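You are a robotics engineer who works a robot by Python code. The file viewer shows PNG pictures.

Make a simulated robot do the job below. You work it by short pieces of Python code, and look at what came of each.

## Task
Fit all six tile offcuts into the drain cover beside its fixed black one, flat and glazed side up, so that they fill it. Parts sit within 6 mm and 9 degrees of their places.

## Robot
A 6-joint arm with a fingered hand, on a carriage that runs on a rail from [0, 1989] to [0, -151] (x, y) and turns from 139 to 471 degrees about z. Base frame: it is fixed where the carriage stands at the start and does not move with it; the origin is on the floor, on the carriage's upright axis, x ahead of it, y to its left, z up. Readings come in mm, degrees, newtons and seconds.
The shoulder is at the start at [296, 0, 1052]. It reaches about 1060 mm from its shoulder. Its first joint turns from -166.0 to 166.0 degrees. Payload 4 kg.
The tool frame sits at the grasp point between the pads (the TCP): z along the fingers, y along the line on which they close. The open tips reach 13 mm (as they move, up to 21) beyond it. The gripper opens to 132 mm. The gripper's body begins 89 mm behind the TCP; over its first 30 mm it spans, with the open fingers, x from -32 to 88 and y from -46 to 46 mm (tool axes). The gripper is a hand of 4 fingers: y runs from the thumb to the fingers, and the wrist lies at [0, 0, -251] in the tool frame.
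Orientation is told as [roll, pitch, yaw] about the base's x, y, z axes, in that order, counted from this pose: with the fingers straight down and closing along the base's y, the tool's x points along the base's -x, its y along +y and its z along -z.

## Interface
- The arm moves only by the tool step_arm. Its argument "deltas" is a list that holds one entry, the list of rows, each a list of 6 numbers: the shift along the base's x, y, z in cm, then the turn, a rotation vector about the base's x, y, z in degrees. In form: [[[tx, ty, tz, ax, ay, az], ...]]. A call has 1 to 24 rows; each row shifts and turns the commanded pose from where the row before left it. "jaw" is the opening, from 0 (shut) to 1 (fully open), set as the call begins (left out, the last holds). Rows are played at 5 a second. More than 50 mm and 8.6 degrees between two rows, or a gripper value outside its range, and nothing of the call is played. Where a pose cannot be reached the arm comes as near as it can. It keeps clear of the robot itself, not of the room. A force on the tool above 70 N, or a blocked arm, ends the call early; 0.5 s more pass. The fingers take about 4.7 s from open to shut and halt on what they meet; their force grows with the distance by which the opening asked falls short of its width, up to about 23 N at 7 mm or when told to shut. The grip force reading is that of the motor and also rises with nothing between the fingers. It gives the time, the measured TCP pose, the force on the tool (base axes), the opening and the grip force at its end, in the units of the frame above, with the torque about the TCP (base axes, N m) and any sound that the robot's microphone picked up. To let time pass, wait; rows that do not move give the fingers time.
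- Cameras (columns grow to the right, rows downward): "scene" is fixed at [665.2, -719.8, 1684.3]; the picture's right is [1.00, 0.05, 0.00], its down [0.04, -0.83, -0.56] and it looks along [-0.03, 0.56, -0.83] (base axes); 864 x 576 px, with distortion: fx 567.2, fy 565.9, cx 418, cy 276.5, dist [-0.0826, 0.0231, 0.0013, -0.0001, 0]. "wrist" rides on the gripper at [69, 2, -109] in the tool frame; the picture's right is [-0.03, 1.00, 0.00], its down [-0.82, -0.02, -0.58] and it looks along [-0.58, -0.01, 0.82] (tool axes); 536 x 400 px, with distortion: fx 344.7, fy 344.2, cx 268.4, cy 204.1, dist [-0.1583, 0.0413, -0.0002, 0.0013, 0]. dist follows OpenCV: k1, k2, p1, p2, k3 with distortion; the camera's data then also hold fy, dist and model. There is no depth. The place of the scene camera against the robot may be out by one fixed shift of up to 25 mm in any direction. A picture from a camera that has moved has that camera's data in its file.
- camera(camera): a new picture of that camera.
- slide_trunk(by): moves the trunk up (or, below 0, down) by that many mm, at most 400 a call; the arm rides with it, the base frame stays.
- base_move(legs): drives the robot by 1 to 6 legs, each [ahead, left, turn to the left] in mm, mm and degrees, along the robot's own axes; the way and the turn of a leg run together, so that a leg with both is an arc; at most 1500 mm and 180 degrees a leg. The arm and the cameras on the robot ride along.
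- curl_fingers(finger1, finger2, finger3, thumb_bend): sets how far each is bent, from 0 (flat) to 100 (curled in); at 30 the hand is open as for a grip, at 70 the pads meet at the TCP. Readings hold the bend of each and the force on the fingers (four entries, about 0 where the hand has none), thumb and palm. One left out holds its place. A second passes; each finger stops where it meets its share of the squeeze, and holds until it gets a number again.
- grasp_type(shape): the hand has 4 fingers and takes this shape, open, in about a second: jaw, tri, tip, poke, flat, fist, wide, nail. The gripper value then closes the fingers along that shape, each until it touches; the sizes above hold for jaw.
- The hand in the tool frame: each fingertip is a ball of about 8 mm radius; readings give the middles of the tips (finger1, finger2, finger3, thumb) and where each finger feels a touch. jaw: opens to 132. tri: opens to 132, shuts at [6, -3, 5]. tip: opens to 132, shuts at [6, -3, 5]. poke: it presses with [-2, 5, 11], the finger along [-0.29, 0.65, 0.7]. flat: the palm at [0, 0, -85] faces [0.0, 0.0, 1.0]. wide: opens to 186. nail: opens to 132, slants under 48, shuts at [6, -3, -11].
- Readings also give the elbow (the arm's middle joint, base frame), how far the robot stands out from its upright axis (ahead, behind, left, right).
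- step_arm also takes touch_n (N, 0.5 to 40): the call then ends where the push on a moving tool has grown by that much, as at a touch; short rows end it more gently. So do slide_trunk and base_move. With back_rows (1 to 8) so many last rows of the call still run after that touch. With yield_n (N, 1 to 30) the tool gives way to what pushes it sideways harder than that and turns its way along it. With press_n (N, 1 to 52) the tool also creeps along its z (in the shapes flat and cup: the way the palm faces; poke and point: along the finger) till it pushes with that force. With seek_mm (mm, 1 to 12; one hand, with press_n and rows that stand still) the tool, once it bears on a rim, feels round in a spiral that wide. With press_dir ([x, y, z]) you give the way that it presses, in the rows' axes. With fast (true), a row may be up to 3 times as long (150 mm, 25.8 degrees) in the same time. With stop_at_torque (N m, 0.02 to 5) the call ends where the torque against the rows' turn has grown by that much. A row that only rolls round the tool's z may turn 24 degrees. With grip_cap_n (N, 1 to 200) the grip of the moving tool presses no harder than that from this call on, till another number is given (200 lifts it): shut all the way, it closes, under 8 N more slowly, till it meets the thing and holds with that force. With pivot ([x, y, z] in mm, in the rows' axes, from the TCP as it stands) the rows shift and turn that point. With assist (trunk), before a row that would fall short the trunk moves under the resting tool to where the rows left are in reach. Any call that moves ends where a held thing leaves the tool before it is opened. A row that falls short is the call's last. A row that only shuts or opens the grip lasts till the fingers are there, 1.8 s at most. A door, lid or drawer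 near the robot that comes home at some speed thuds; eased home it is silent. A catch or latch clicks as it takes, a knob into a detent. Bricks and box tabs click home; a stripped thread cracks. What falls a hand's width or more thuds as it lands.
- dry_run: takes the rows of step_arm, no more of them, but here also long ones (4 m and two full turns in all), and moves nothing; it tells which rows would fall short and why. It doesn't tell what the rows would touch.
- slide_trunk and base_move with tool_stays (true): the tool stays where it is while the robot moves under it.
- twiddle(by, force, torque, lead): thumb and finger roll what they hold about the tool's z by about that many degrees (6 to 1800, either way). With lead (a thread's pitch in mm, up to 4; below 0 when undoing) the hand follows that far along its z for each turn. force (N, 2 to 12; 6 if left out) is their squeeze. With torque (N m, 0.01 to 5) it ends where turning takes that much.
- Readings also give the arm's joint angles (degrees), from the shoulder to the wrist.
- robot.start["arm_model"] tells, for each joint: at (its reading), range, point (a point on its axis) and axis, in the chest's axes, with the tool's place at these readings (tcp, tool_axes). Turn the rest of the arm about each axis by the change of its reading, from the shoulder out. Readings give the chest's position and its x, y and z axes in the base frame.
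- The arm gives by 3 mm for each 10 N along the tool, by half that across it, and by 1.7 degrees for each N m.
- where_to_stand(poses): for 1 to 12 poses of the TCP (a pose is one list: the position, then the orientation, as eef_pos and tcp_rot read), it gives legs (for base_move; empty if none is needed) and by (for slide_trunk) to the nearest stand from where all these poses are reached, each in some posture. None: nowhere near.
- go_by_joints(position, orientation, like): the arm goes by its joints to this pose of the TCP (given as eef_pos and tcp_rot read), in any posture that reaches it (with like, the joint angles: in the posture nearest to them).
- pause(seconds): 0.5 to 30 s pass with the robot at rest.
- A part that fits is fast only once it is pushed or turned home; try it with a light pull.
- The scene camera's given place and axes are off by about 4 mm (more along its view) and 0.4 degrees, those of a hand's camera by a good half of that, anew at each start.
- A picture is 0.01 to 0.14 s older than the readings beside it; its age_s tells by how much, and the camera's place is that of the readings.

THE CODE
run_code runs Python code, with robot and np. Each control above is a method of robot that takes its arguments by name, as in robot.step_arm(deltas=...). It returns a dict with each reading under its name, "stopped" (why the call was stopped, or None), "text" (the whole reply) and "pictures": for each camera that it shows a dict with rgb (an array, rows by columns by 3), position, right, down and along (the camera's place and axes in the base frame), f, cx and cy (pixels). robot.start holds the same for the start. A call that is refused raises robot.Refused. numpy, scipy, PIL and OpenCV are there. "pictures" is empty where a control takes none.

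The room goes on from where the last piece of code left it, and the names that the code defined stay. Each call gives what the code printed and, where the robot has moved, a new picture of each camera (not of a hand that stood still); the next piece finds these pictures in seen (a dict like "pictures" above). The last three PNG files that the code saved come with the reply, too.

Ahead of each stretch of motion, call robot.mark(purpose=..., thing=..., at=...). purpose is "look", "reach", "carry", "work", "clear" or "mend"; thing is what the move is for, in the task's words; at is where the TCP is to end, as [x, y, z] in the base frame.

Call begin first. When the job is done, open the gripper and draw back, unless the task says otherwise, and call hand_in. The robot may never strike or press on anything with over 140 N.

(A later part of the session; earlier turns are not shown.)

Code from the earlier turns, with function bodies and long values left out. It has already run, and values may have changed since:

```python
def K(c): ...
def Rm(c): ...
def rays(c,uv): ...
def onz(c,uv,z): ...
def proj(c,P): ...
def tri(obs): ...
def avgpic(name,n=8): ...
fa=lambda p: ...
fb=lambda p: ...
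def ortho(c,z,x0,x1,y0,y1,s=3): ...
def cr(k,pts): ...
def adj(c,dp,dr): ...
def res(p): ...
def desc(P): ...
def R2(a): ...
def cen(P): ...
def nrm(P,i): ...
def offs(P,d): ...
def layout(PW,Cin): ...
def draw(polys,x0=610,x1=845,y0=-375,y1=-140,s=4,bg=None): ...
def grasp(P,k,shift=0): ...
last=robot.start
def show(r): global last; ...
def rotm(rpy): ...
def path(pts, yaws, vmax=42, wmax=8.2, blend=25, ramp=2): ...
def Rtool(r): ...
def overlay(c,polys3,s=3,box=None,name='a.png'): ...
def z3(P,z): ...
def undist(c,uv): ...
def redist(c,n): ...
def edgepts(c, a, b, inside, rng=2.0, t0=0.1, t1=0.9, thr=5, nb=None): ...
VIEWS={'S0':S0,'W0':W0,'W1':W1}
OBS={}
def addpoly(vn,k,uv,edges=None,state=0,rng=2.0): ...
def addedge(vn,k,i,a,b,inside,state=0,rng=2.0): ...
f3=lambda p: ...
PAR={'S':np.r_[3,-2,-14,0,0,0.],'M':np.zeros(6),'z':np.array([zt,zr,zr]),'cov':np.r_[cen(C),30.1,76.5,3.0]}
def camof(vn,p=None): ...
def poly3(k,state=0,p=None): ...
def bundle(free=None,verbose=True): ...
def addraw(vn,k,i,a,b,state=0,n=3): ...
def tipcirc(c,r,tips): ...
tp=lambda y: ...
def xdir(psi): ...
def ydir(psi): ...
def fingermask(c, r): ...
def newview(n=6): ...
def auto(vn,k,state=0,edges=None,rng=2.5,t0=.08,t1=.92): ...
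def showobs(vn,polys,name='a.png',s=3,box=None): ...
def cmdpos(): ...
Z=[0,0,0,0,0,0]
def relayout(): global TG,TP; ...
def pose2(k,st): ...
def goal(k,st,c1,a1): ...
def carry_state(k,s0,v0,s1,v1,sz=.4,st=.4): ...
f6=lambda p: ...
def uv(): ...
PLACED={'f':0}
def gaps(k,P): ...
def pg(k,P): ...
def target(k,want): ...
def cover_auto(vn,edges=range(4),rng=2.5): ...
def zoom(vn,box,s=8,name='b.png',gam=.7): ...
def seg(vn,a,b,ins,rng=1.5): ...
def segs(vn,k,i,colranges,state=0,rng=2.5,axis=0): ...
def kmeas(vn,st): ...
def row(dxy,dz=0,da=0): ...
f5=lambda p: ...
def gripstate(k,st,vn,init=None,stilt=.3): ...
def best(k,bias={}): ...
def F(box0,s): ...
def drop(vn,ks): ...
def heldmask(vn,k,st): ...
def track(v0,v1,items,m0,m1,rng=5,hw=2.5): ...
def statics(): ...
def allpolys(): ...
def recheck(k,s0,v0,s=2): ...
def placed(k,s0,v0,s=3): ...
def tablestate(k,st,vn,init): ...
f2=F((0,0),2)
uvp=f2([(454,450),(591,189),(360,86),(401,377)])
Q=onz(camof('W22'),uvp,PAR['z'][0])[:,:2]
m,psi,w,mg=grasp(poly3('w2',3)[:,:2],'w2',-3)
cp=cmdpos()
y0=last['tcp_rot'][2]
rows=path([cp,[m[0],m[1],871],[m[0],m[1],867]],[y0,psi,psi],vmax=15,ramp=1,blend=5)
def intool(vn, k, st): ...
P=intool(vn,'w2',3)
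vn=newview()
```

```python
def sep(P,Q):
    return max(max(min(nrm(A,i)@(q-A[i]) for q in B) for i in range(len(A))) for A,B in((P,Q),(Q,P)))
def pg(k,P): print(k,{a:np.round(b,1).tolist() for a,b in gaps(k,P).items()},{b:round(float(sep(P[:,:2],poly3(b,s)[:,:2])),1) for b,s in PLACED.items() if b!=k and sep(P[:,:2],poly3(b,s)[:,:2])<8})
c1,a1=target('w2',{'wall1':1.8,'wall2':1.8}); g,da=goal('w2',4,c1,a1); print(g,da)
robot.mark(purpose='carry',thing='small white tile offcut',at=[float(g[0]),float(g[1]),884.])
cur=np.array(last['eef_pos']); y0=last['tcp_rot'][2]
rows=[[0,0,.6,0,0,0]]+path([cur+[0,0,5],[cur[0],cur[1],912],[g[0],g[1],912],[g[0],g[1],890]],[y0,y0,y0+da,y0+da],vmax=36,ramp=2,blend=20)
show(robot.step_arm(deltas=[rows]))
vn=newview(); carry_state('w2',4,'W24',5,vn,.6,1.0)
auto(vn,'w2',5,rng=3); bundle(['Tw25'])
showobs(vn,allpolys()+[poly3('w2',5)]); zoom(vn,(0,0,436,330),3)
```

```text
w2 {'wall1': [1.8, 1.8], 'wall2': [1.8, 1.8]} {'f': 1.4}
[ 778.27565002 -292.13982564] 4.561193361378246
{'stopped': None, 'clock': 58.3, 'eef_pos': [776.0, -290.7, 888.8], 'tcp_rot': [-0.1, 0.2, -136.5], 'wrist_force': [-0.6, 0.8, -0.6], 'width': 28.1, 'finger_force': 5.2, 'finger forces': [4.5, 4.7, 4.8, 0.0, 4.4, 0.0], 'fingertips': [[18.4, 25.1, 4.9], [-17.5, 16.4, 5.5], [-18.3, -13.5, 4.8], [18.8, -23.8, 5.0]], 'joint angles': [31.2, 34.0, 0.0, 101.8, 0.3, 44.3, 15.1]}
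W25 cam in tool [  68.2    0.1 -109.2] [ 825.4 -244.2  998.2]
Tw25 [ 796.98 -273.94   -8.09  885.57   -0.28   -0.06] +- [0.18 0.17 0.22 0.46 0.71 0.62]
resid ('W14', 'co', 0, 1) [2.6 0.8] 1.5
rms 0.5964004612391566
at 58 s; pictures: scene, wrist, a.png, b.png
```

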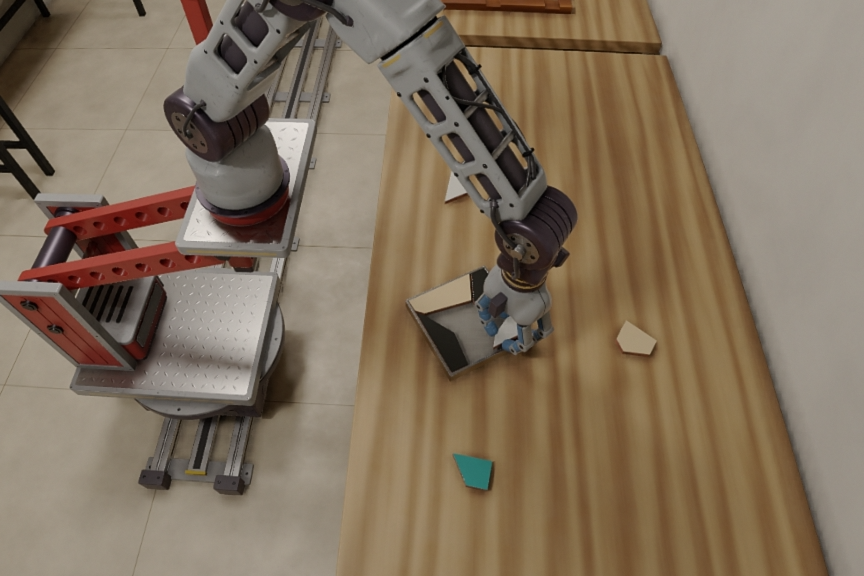

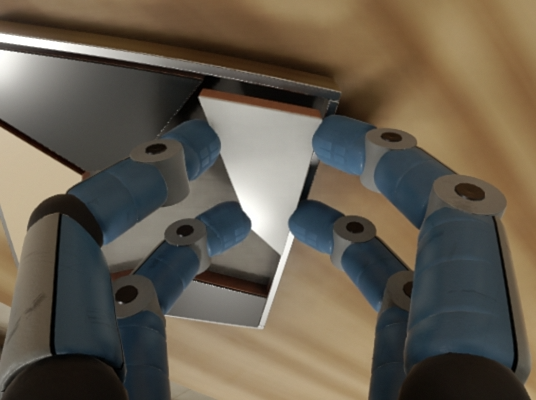

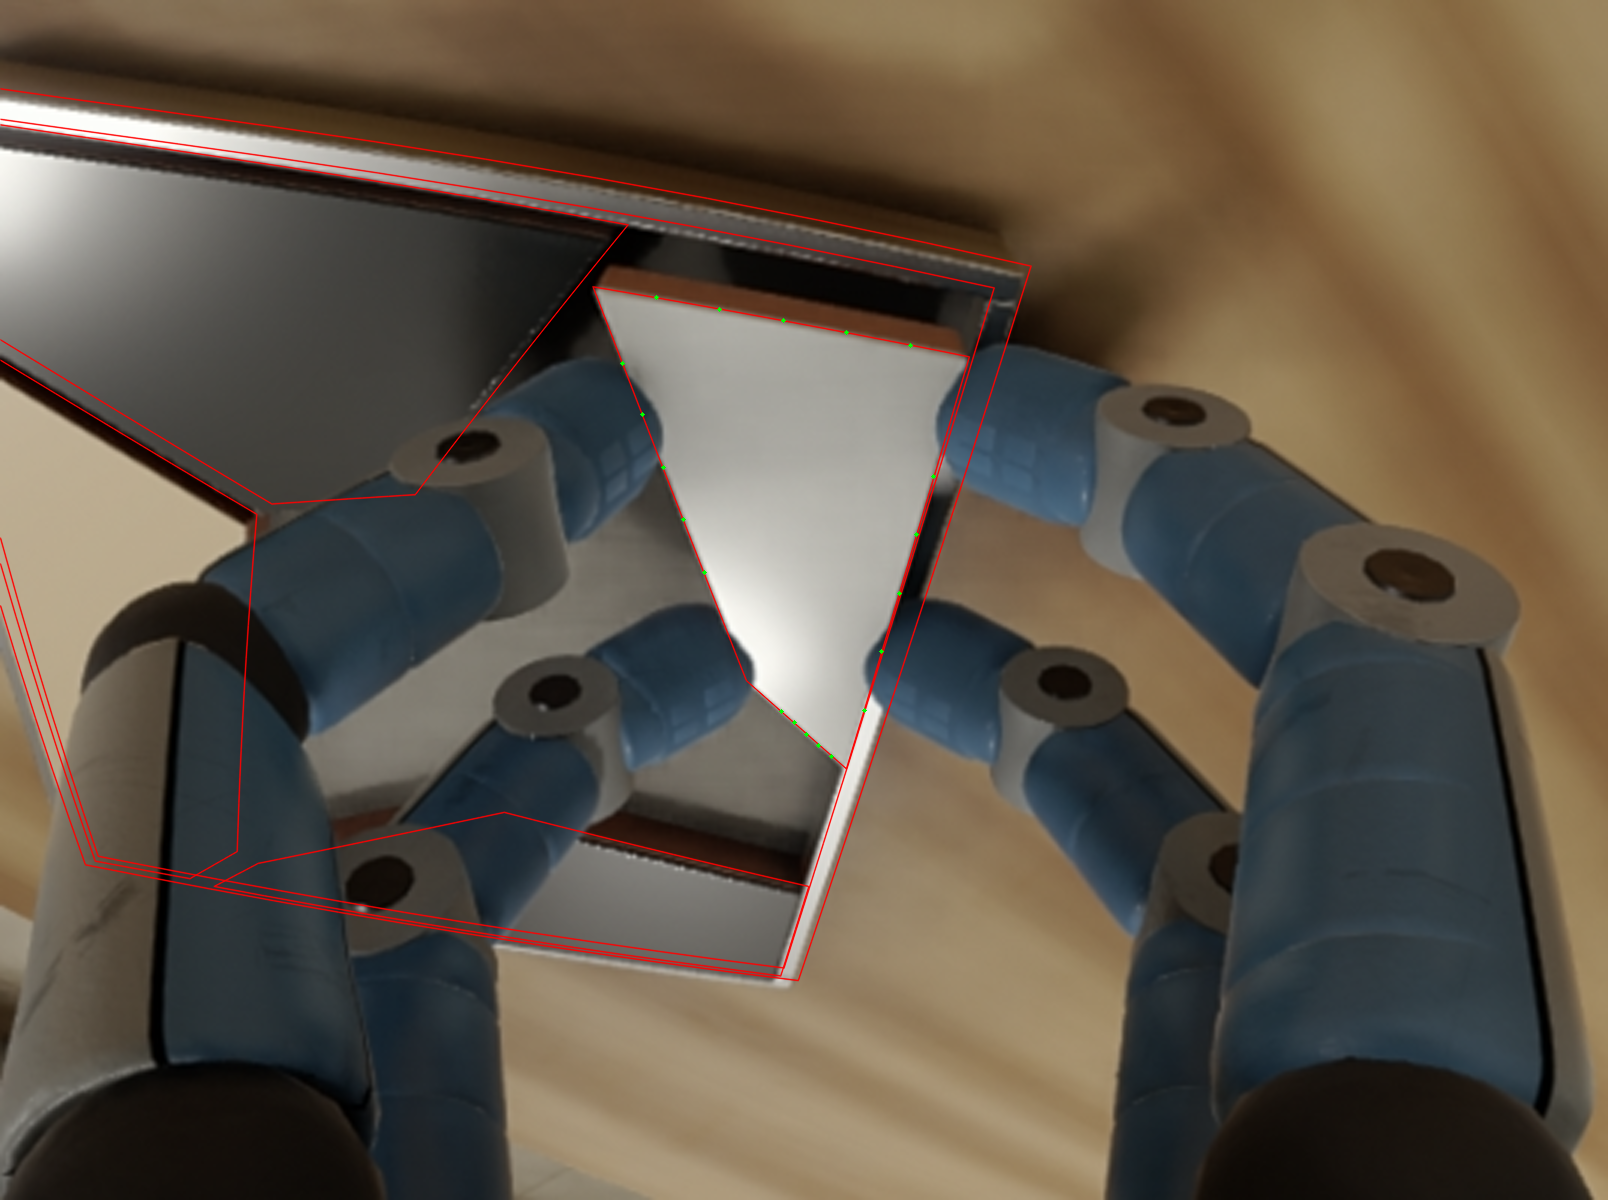

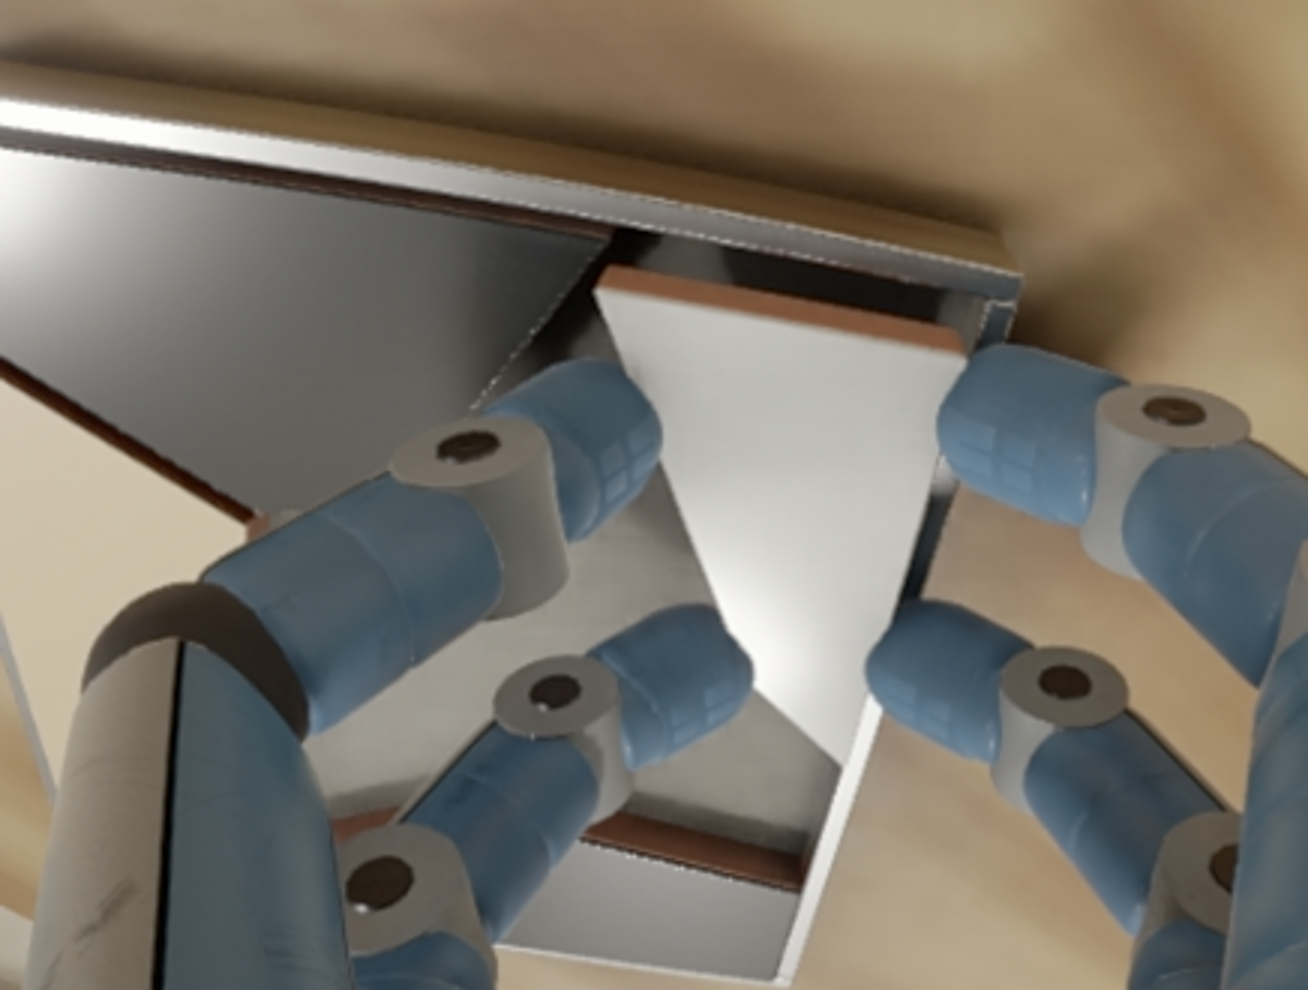

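```python
def man(vn,L,ff=f3):
    for k,i,a,b,n in L: addraw(vn,k,i,ff(a),ff(b),PLACED.get(k,0),n)
man('W25',[('co',2,(0,97),(1023,274),20),('ci',2,(0,128),(988,297),20),('co',1,(1023,274),(789,987),20),('ci',1,(987,297),(802,888),20),('co',0,(493,948),(789,987),10),('f',3,(0,146),(613,237),10),('f',2,(613,237),(471,412),10),('k',1,(580,838),(801,889),10),('bl',3,(0,374),(247,524),10),('co',3,(0,650),(50,812),1.5)])
bundle(verbose=False); print(PAR['z'],PAR['cov'],PAR['VW25'],PAR['Tw25']); pg('w2',poly3('w2',5)); pg('k',poly3('k',8)); pg('bl',poly3('bl',5)); relayout()
c1,a1=target('w2',{'wall1':1.6,'wall2':1.6}); g,da=goal('w2',5,c1,a1); print(g-last['eef_pos'][:2],da,cmdpos())
showobs('W25',allpolys()+[poly3('w2',5)])
```

```text
resid ('W14', 'co', 0, 1) [2.6 1. ] 1.5
rms 0.620839924773473
[860.30641937 870.29734591 872.04406587] [ 715.31919209 -261.83376209   30.43358691   75.15720735    3.75024728] [ 0.60329204 -0.13188074 -0.90721126 -0.12357753 -0.18184256  0.13392211] [ 797.678744   -274.26150103   -7.87685236  884.50553656   -0.82345734   -0.39682804]
w2 {'wall1': [2.7, 3.3], 'wall2': [3.3, 3.9]} {'f': 1.2}
k {'wall0': [-0.0, 0.0], 'wall1': [0.3, 0.4], 'bl': [4.5, 4.3]} {'bl': 4.3}
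bl {'wall3': [0.2, 0.6], 'wall0': [0.8, 1.0], 'f': [3.2, 3.1], 'k': [4.2, 4.5]} {'f': 3.1, 'k': 4.3}
gaps [1.67 1.69] rms 0.24
w2 {'wall1': [1.6, 1.6], 'wall2': [1.5, 1.7]} {'f': 1.5}
[ 2.32793262 -0.26975071] -0.6138578793605927 [ 778.01662504 -290.99781264  890.0505724 ]
at 58 s; pictures: scene, wrist, a.png
```

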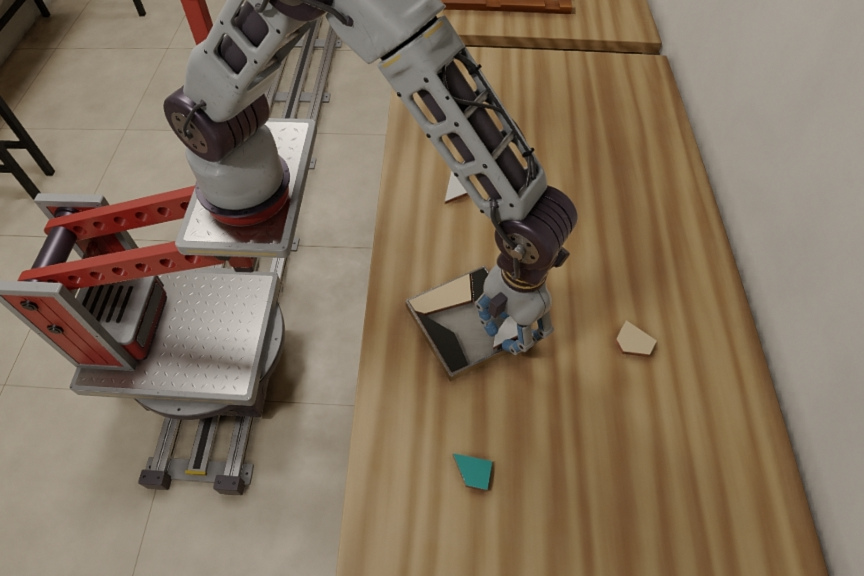

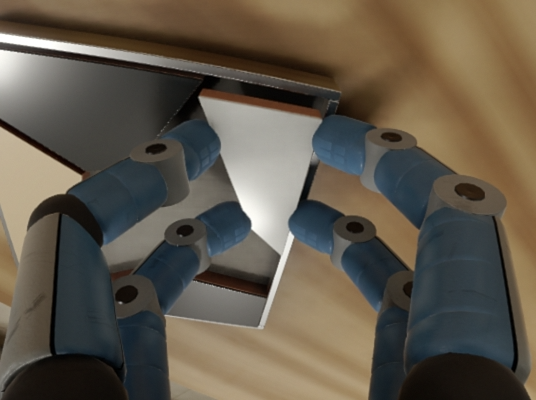

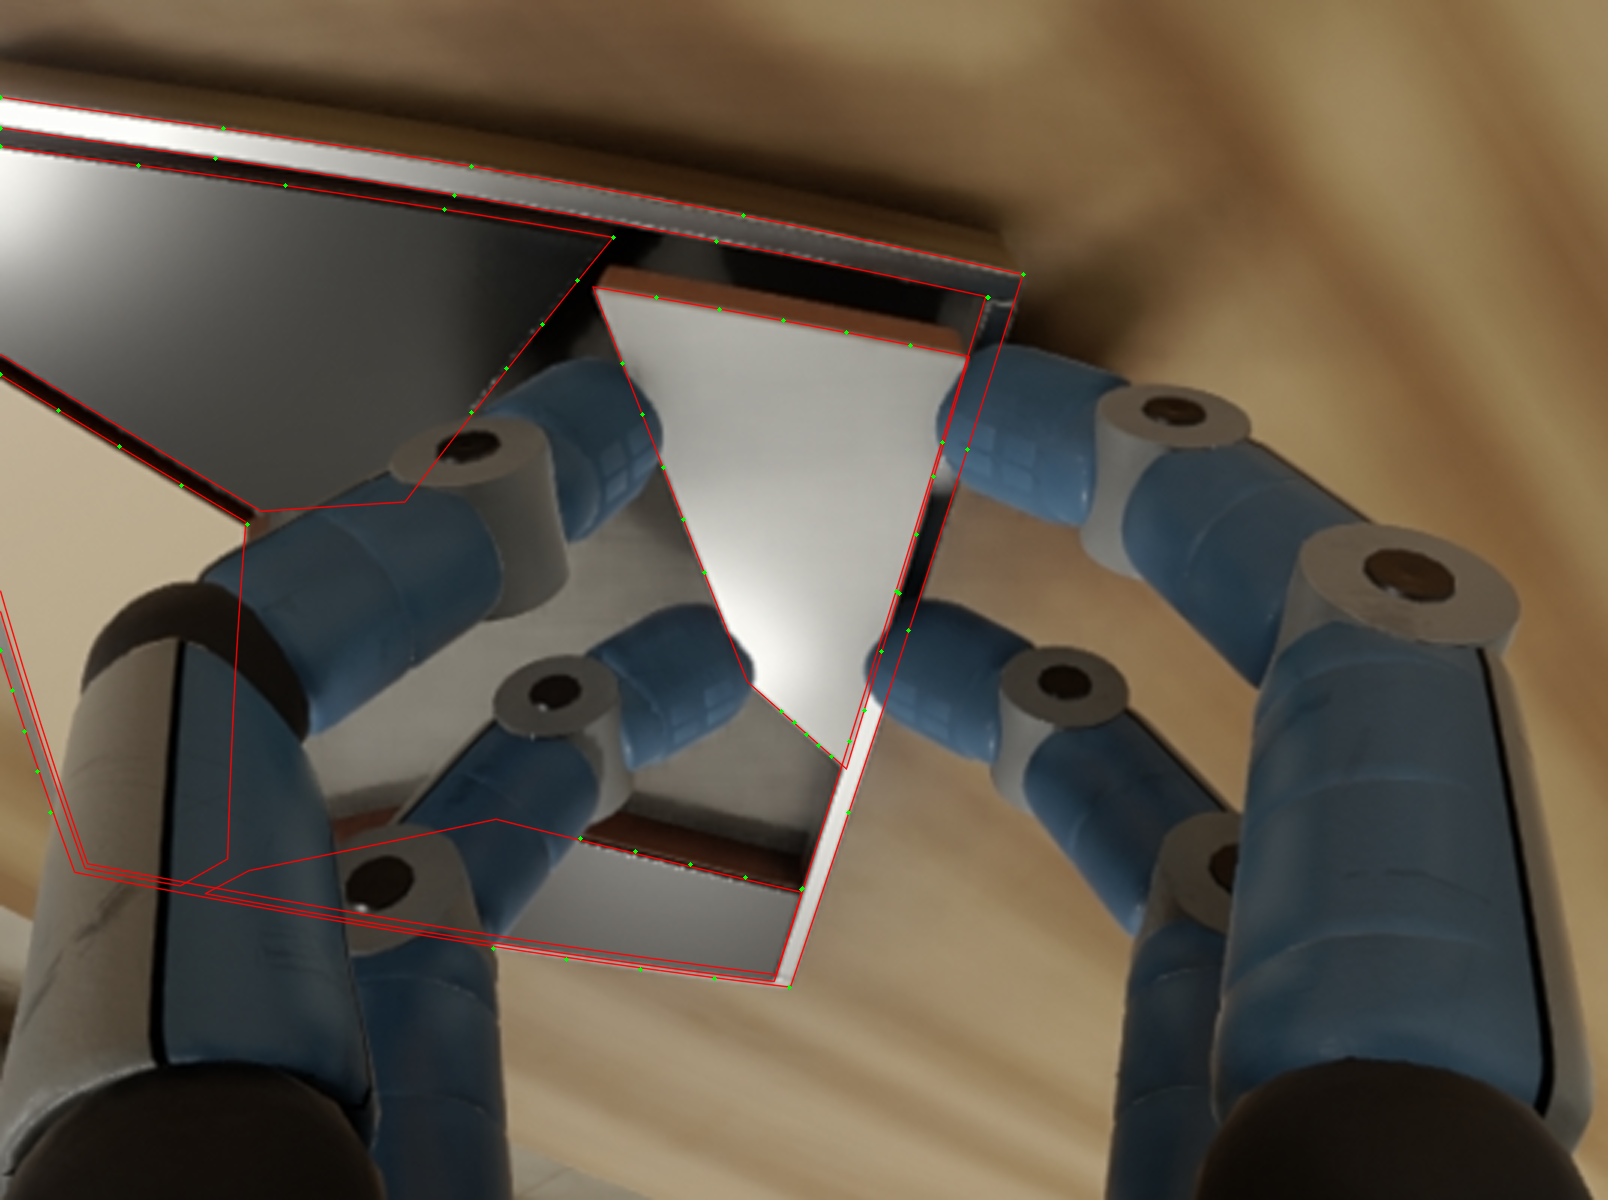

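```python
OBS.pop(('W14','co',0,1),None)
show(robot.step_arm(deltas=[[row([1.2,-.25],-2.2,-.4),row([.7,-.1],-2.0,-.2),row([0,0],-1.2),row([0,0],-.5)]]))
vn=recheck('w2',5,'W25',2)
```

```text
{'stopped': None, 'clock': 59.3, 'eef_pos': [779.2, -291.5, 884.1], 'tcp_rot': [0.0, 0.2, -137.3], 'wrist_force': [-1.2, 0.6, 1.1], 'width': 28.0, 'finger_force': 5.4, 'finger forces': [4.6, 5.6, 4.4, 0.1, 4.3, 0.1], 'fingertips': [[18.4, 25.1, 4.9], [-17.5, 16.4, 5.5], [-18.3, -13.5, 4.8], [18.8, -23.8, 5.0]], 'joint angles': [31.1, 34.8, 0.0, 101.1, 0.3, 44.1, 15.9]}
W26 cam in tool [  69.     1.6 -109.3] [ 830.7 -246.2  993.6]
rms 0.5956061862683046
VW26 [-0.08 -0.33 -0.82 -0.07 -0.11  0.04] +- [0.2  0.23 0.3  0.07 0.11 0.05]
Tw26 [ 801.81 -276.19   -8.59  879.91   -0.73   -0.4 ] +- [0.16 0.17 0.19 0.4  0.36 0.34]
rms 0.5974993497759196
w2 {'wall1': [-0.3, -0.5], 'wall2': [0.9, 0.9]} {'f': 3.5}
at 59 s; pictures: scene, wrist, a.png
```

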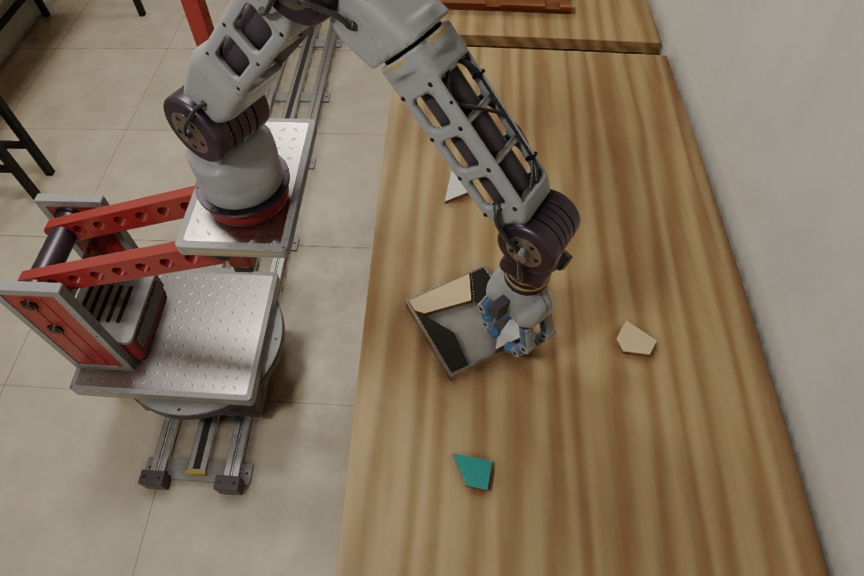

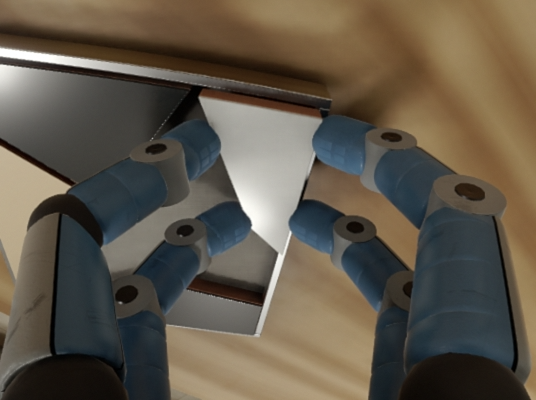

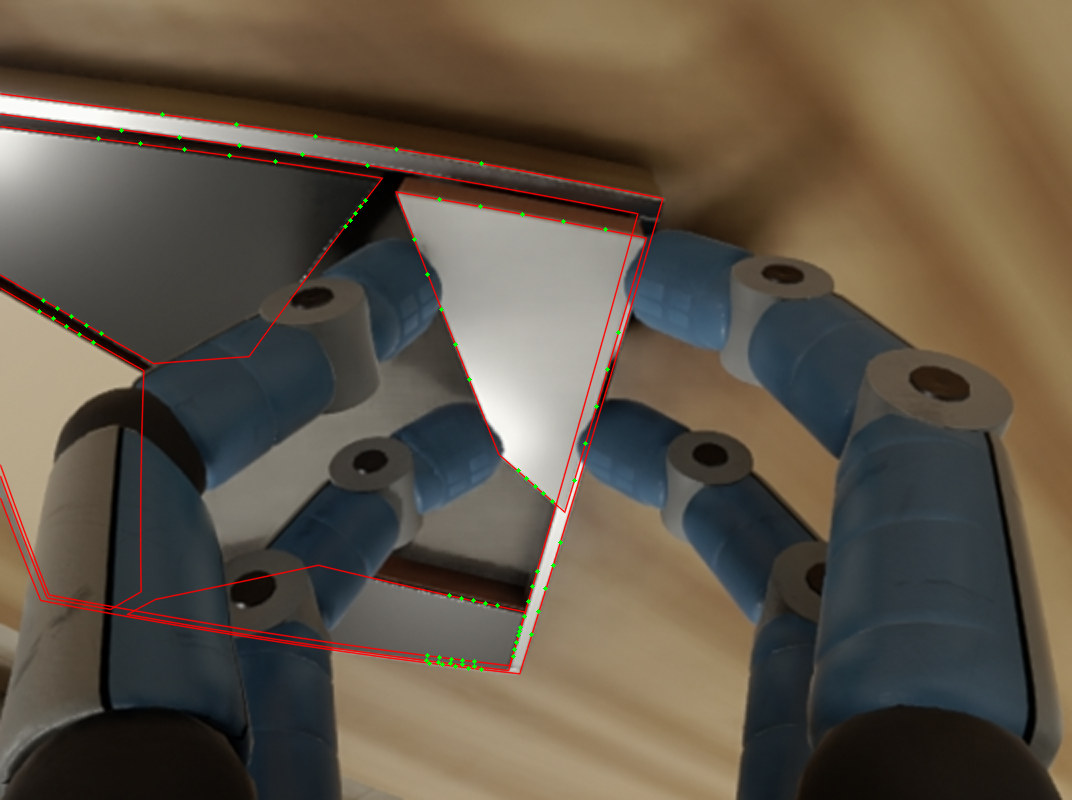

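```python
U_,V_=uv()
show(robot.step_arm(deltas=[[row(1.6*V_-.45*U_,0,.1),Z]]))
vn=recheck('w2',6,'W26',2); print(cmdpos())
```

```text
{'stopped': None, 'clock': 59.8, 'eef_pos': [780.2, -290.2, 883.9], 'tcp_rot': [0.0, 0.2, -137.3], 'wrist_force': [1.5, -2.2, 0.2], 'width': 28.0, 'finger_force': 5.6, 'finger forces': [5.6, 4.2, 3.9, 0.0, 3.7, 0.1], 'fingertips': [[18.4, 25.1, 4.9], [-17.9, 16.9, 4.6], [-18.3, -13.5, 4.8], [18.3, -23.0, 4.8]], 'joint angles': [31.1, 34.6, 0.0, 101.4, 0.3, 44.0, 16.0]}
W27 cam in tool [  67.7    1.5 -109.8] [ 830.7 -245.6  993.9]
rms 0.5893408891823744
VW27 [-0.72 -0.47 -0.91 -0.01 -0.06  0.03] +- [0.2  0.22 0.29 0.07 0.1  0.05]
Tw27 [ 801.26 -275.73   -8.66  879.78   -0.8    -0.27] +- [0.17 0.19 0.2  0.42 0.36 0.35]
rms 0.5886073516658118
w2 {'wall1': [0.5, 0.2], 'wall2': [1.1, 1.1]} {'f': 2.8}
[ 778.71341724 -290.08556534  883.77453458]
at 60 s; pictures: scene, wrist, a.png
```

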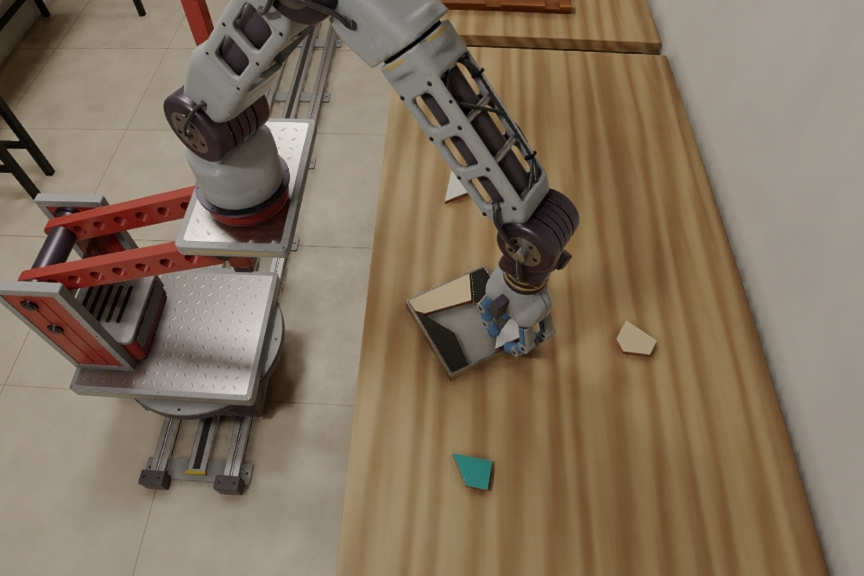

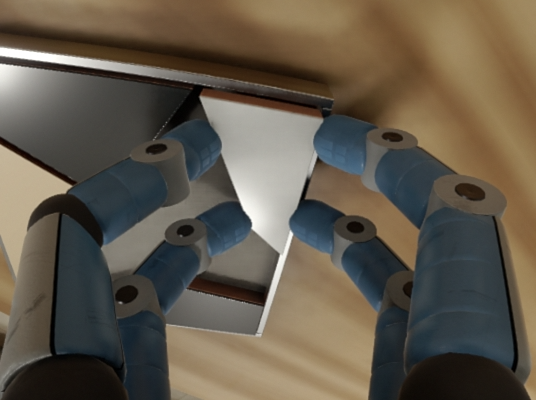

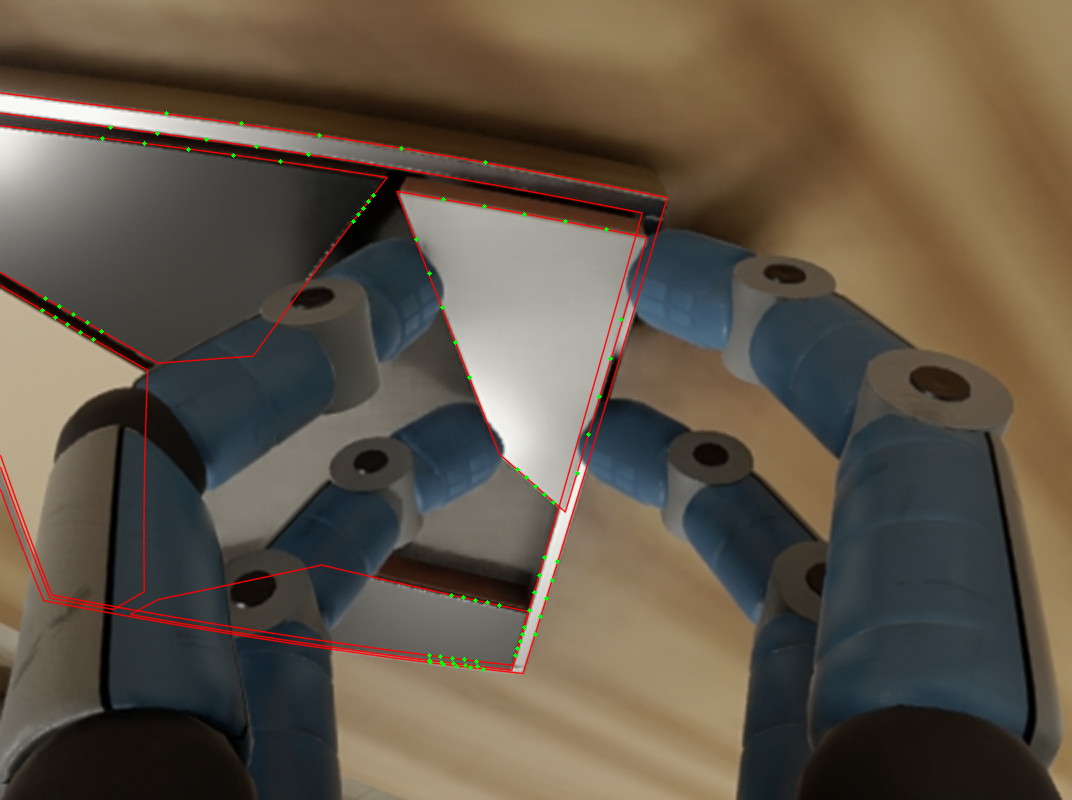

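```python
show(robot.step_arm(deltas=[[row(.3*V_-.1*U_,.7,.1),Z]]))
vn=recheck('w2',7,'W27',2)
```

```text
{'stopped': None, 'clock': 60.7, 'eef_pos': [779.9, -289.9, 883.9], 'tcp_rot': [0.0, 0.1, -137.2], 'wrist_force': [0.1, 0.2, 0.4], 'width': 27.8, 'finger_force': 5.6, 'finger forces': [6.5, 6.2, 5.8, 0.0, 6.2, 0.0], 'fingertips': [[17.4, 24.4, 5.2], [-18.2, 16.7, 4.9], [-18.3, -13.5, 4.8], [18.3, -23.0, 4.8]], 'joint angles': [31.1, 34.6, 0.0, 101.4, 0.2, 44.0, 16.0]}
W28 cam in tool [  67.5    1.6 -109.8] [ 830.4 -245.3  993.8]
rms 0.5782921873289938
VW28 [-0.67 -0.46 -0.72  0.02 -0.07  0.04] +- [0.2  0.22 0.29 0.07 0.1  0.05]
Tw28 [ 800.69 -275.19   -8.41  879.92   -0.63   -0.35] +- [0.16 0.18 0.19 0.39 0.36 0.34]
rms 0.5777945059128486
w2 {'wall1': [0.9, 0.9], 'wall2': [1.3, 1.5]} {'f': 2.0}
at 61 s; pictures: scene, wrist, a.png
```

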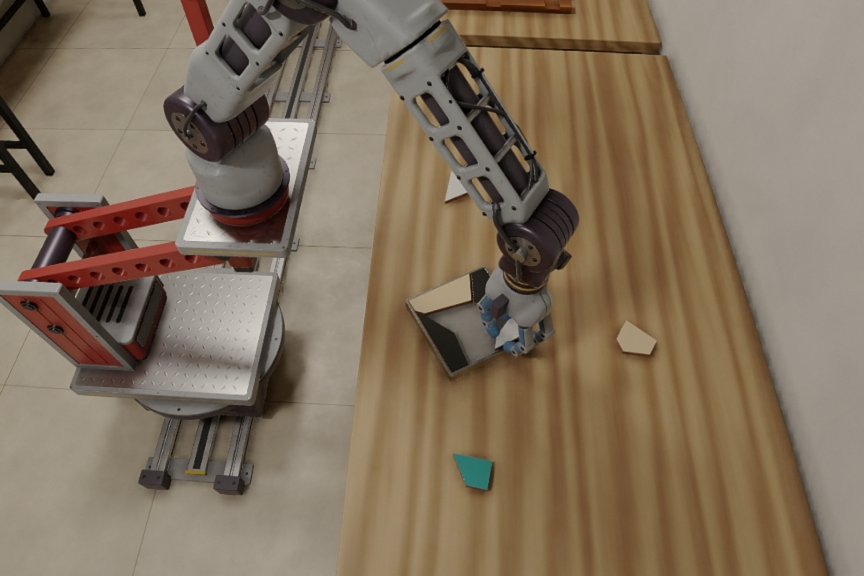

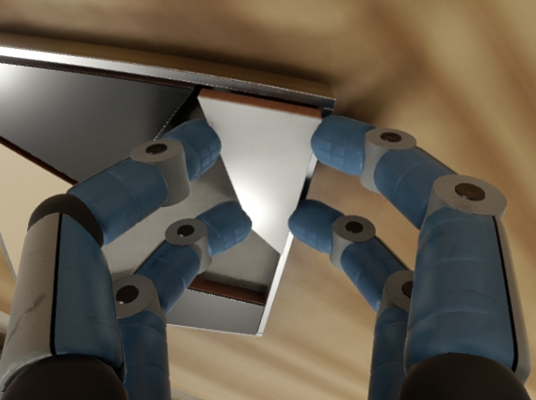

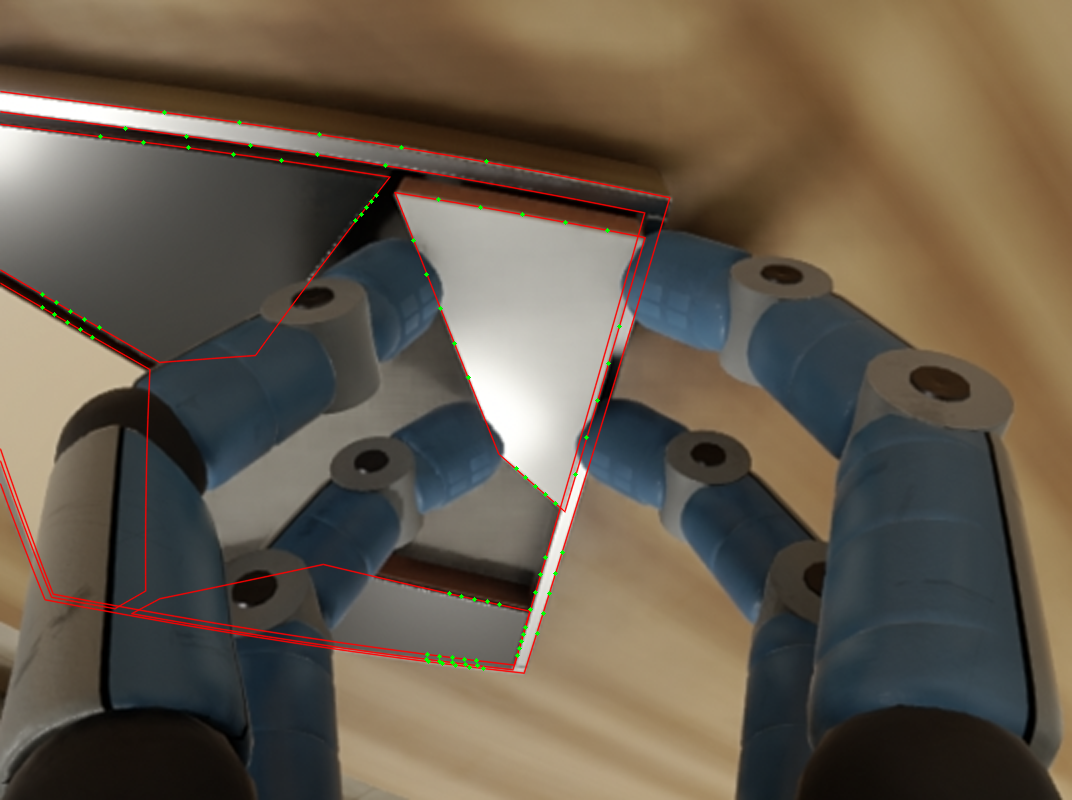

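```python
robot.mark(purpose='clear',thing='small white tile offcut',at=last['eef_pos'])
show(robot.step_arm(deltas=[[Z]],jaw=42/132))
vn=placed('w2',8,'W28')
```

```text
{'stopped': None, 'clock': 62.1, 'eef_pos': [779.7, -289.7, 883.9], 'tcp_rot': [-0.1, 0.1, -137.2], 'wrist_force': [1.0, -0.5, 0.3], 'width': 43.6, 'finger_force': 0.1, 'finger forces': [0.1, 0.1, 0.0, 0.0, 0.0, 0.0], 'fingertips': [[17.8, 29.6, 4.8], [-16.8, 28.6, 5.1], [-18.2, -28.8, 5.2], [18.1, -29.5, 4.7]], 'joint angles': [31.1, 34.6, 0.0, 101.4, 0.3, 44.0, 15.9]}
W29 cam in tool [  67.6    1.5 -109.9] [ 830.3 -245.2  993.9]
resid ('W29', 'co', 0, 2) [-4.3  0.3] 93
rms 0.5955492408746912
resid ('W29', 'co', 0, 2) [-4.4  0.3] 93
rms 0.596640058201351
resid ('W29', 'co', 0, 2) [-4.4  0.4] 93
rms 0.5955908449669074
VW29 [-0.62 -0.16 -0.8  -0.01 -0.03  0.08] +- [0.2  0.22 0.26 0.07 0.09 0.05]
Tw29 [ 800.19 -274.17   -8.46] +- [0.1  0.15 0.16]
resid ('W29', 'co', 0, 2) [-4.4  0.4] 93
rms 0.5956342535995471
w2 {'wall1': [2.1, 2.1], 'wall2': [1.2, 1.4]} {'f': 1.0}
at 62 s; pictures: scene, wrist, a.png, b.png
```

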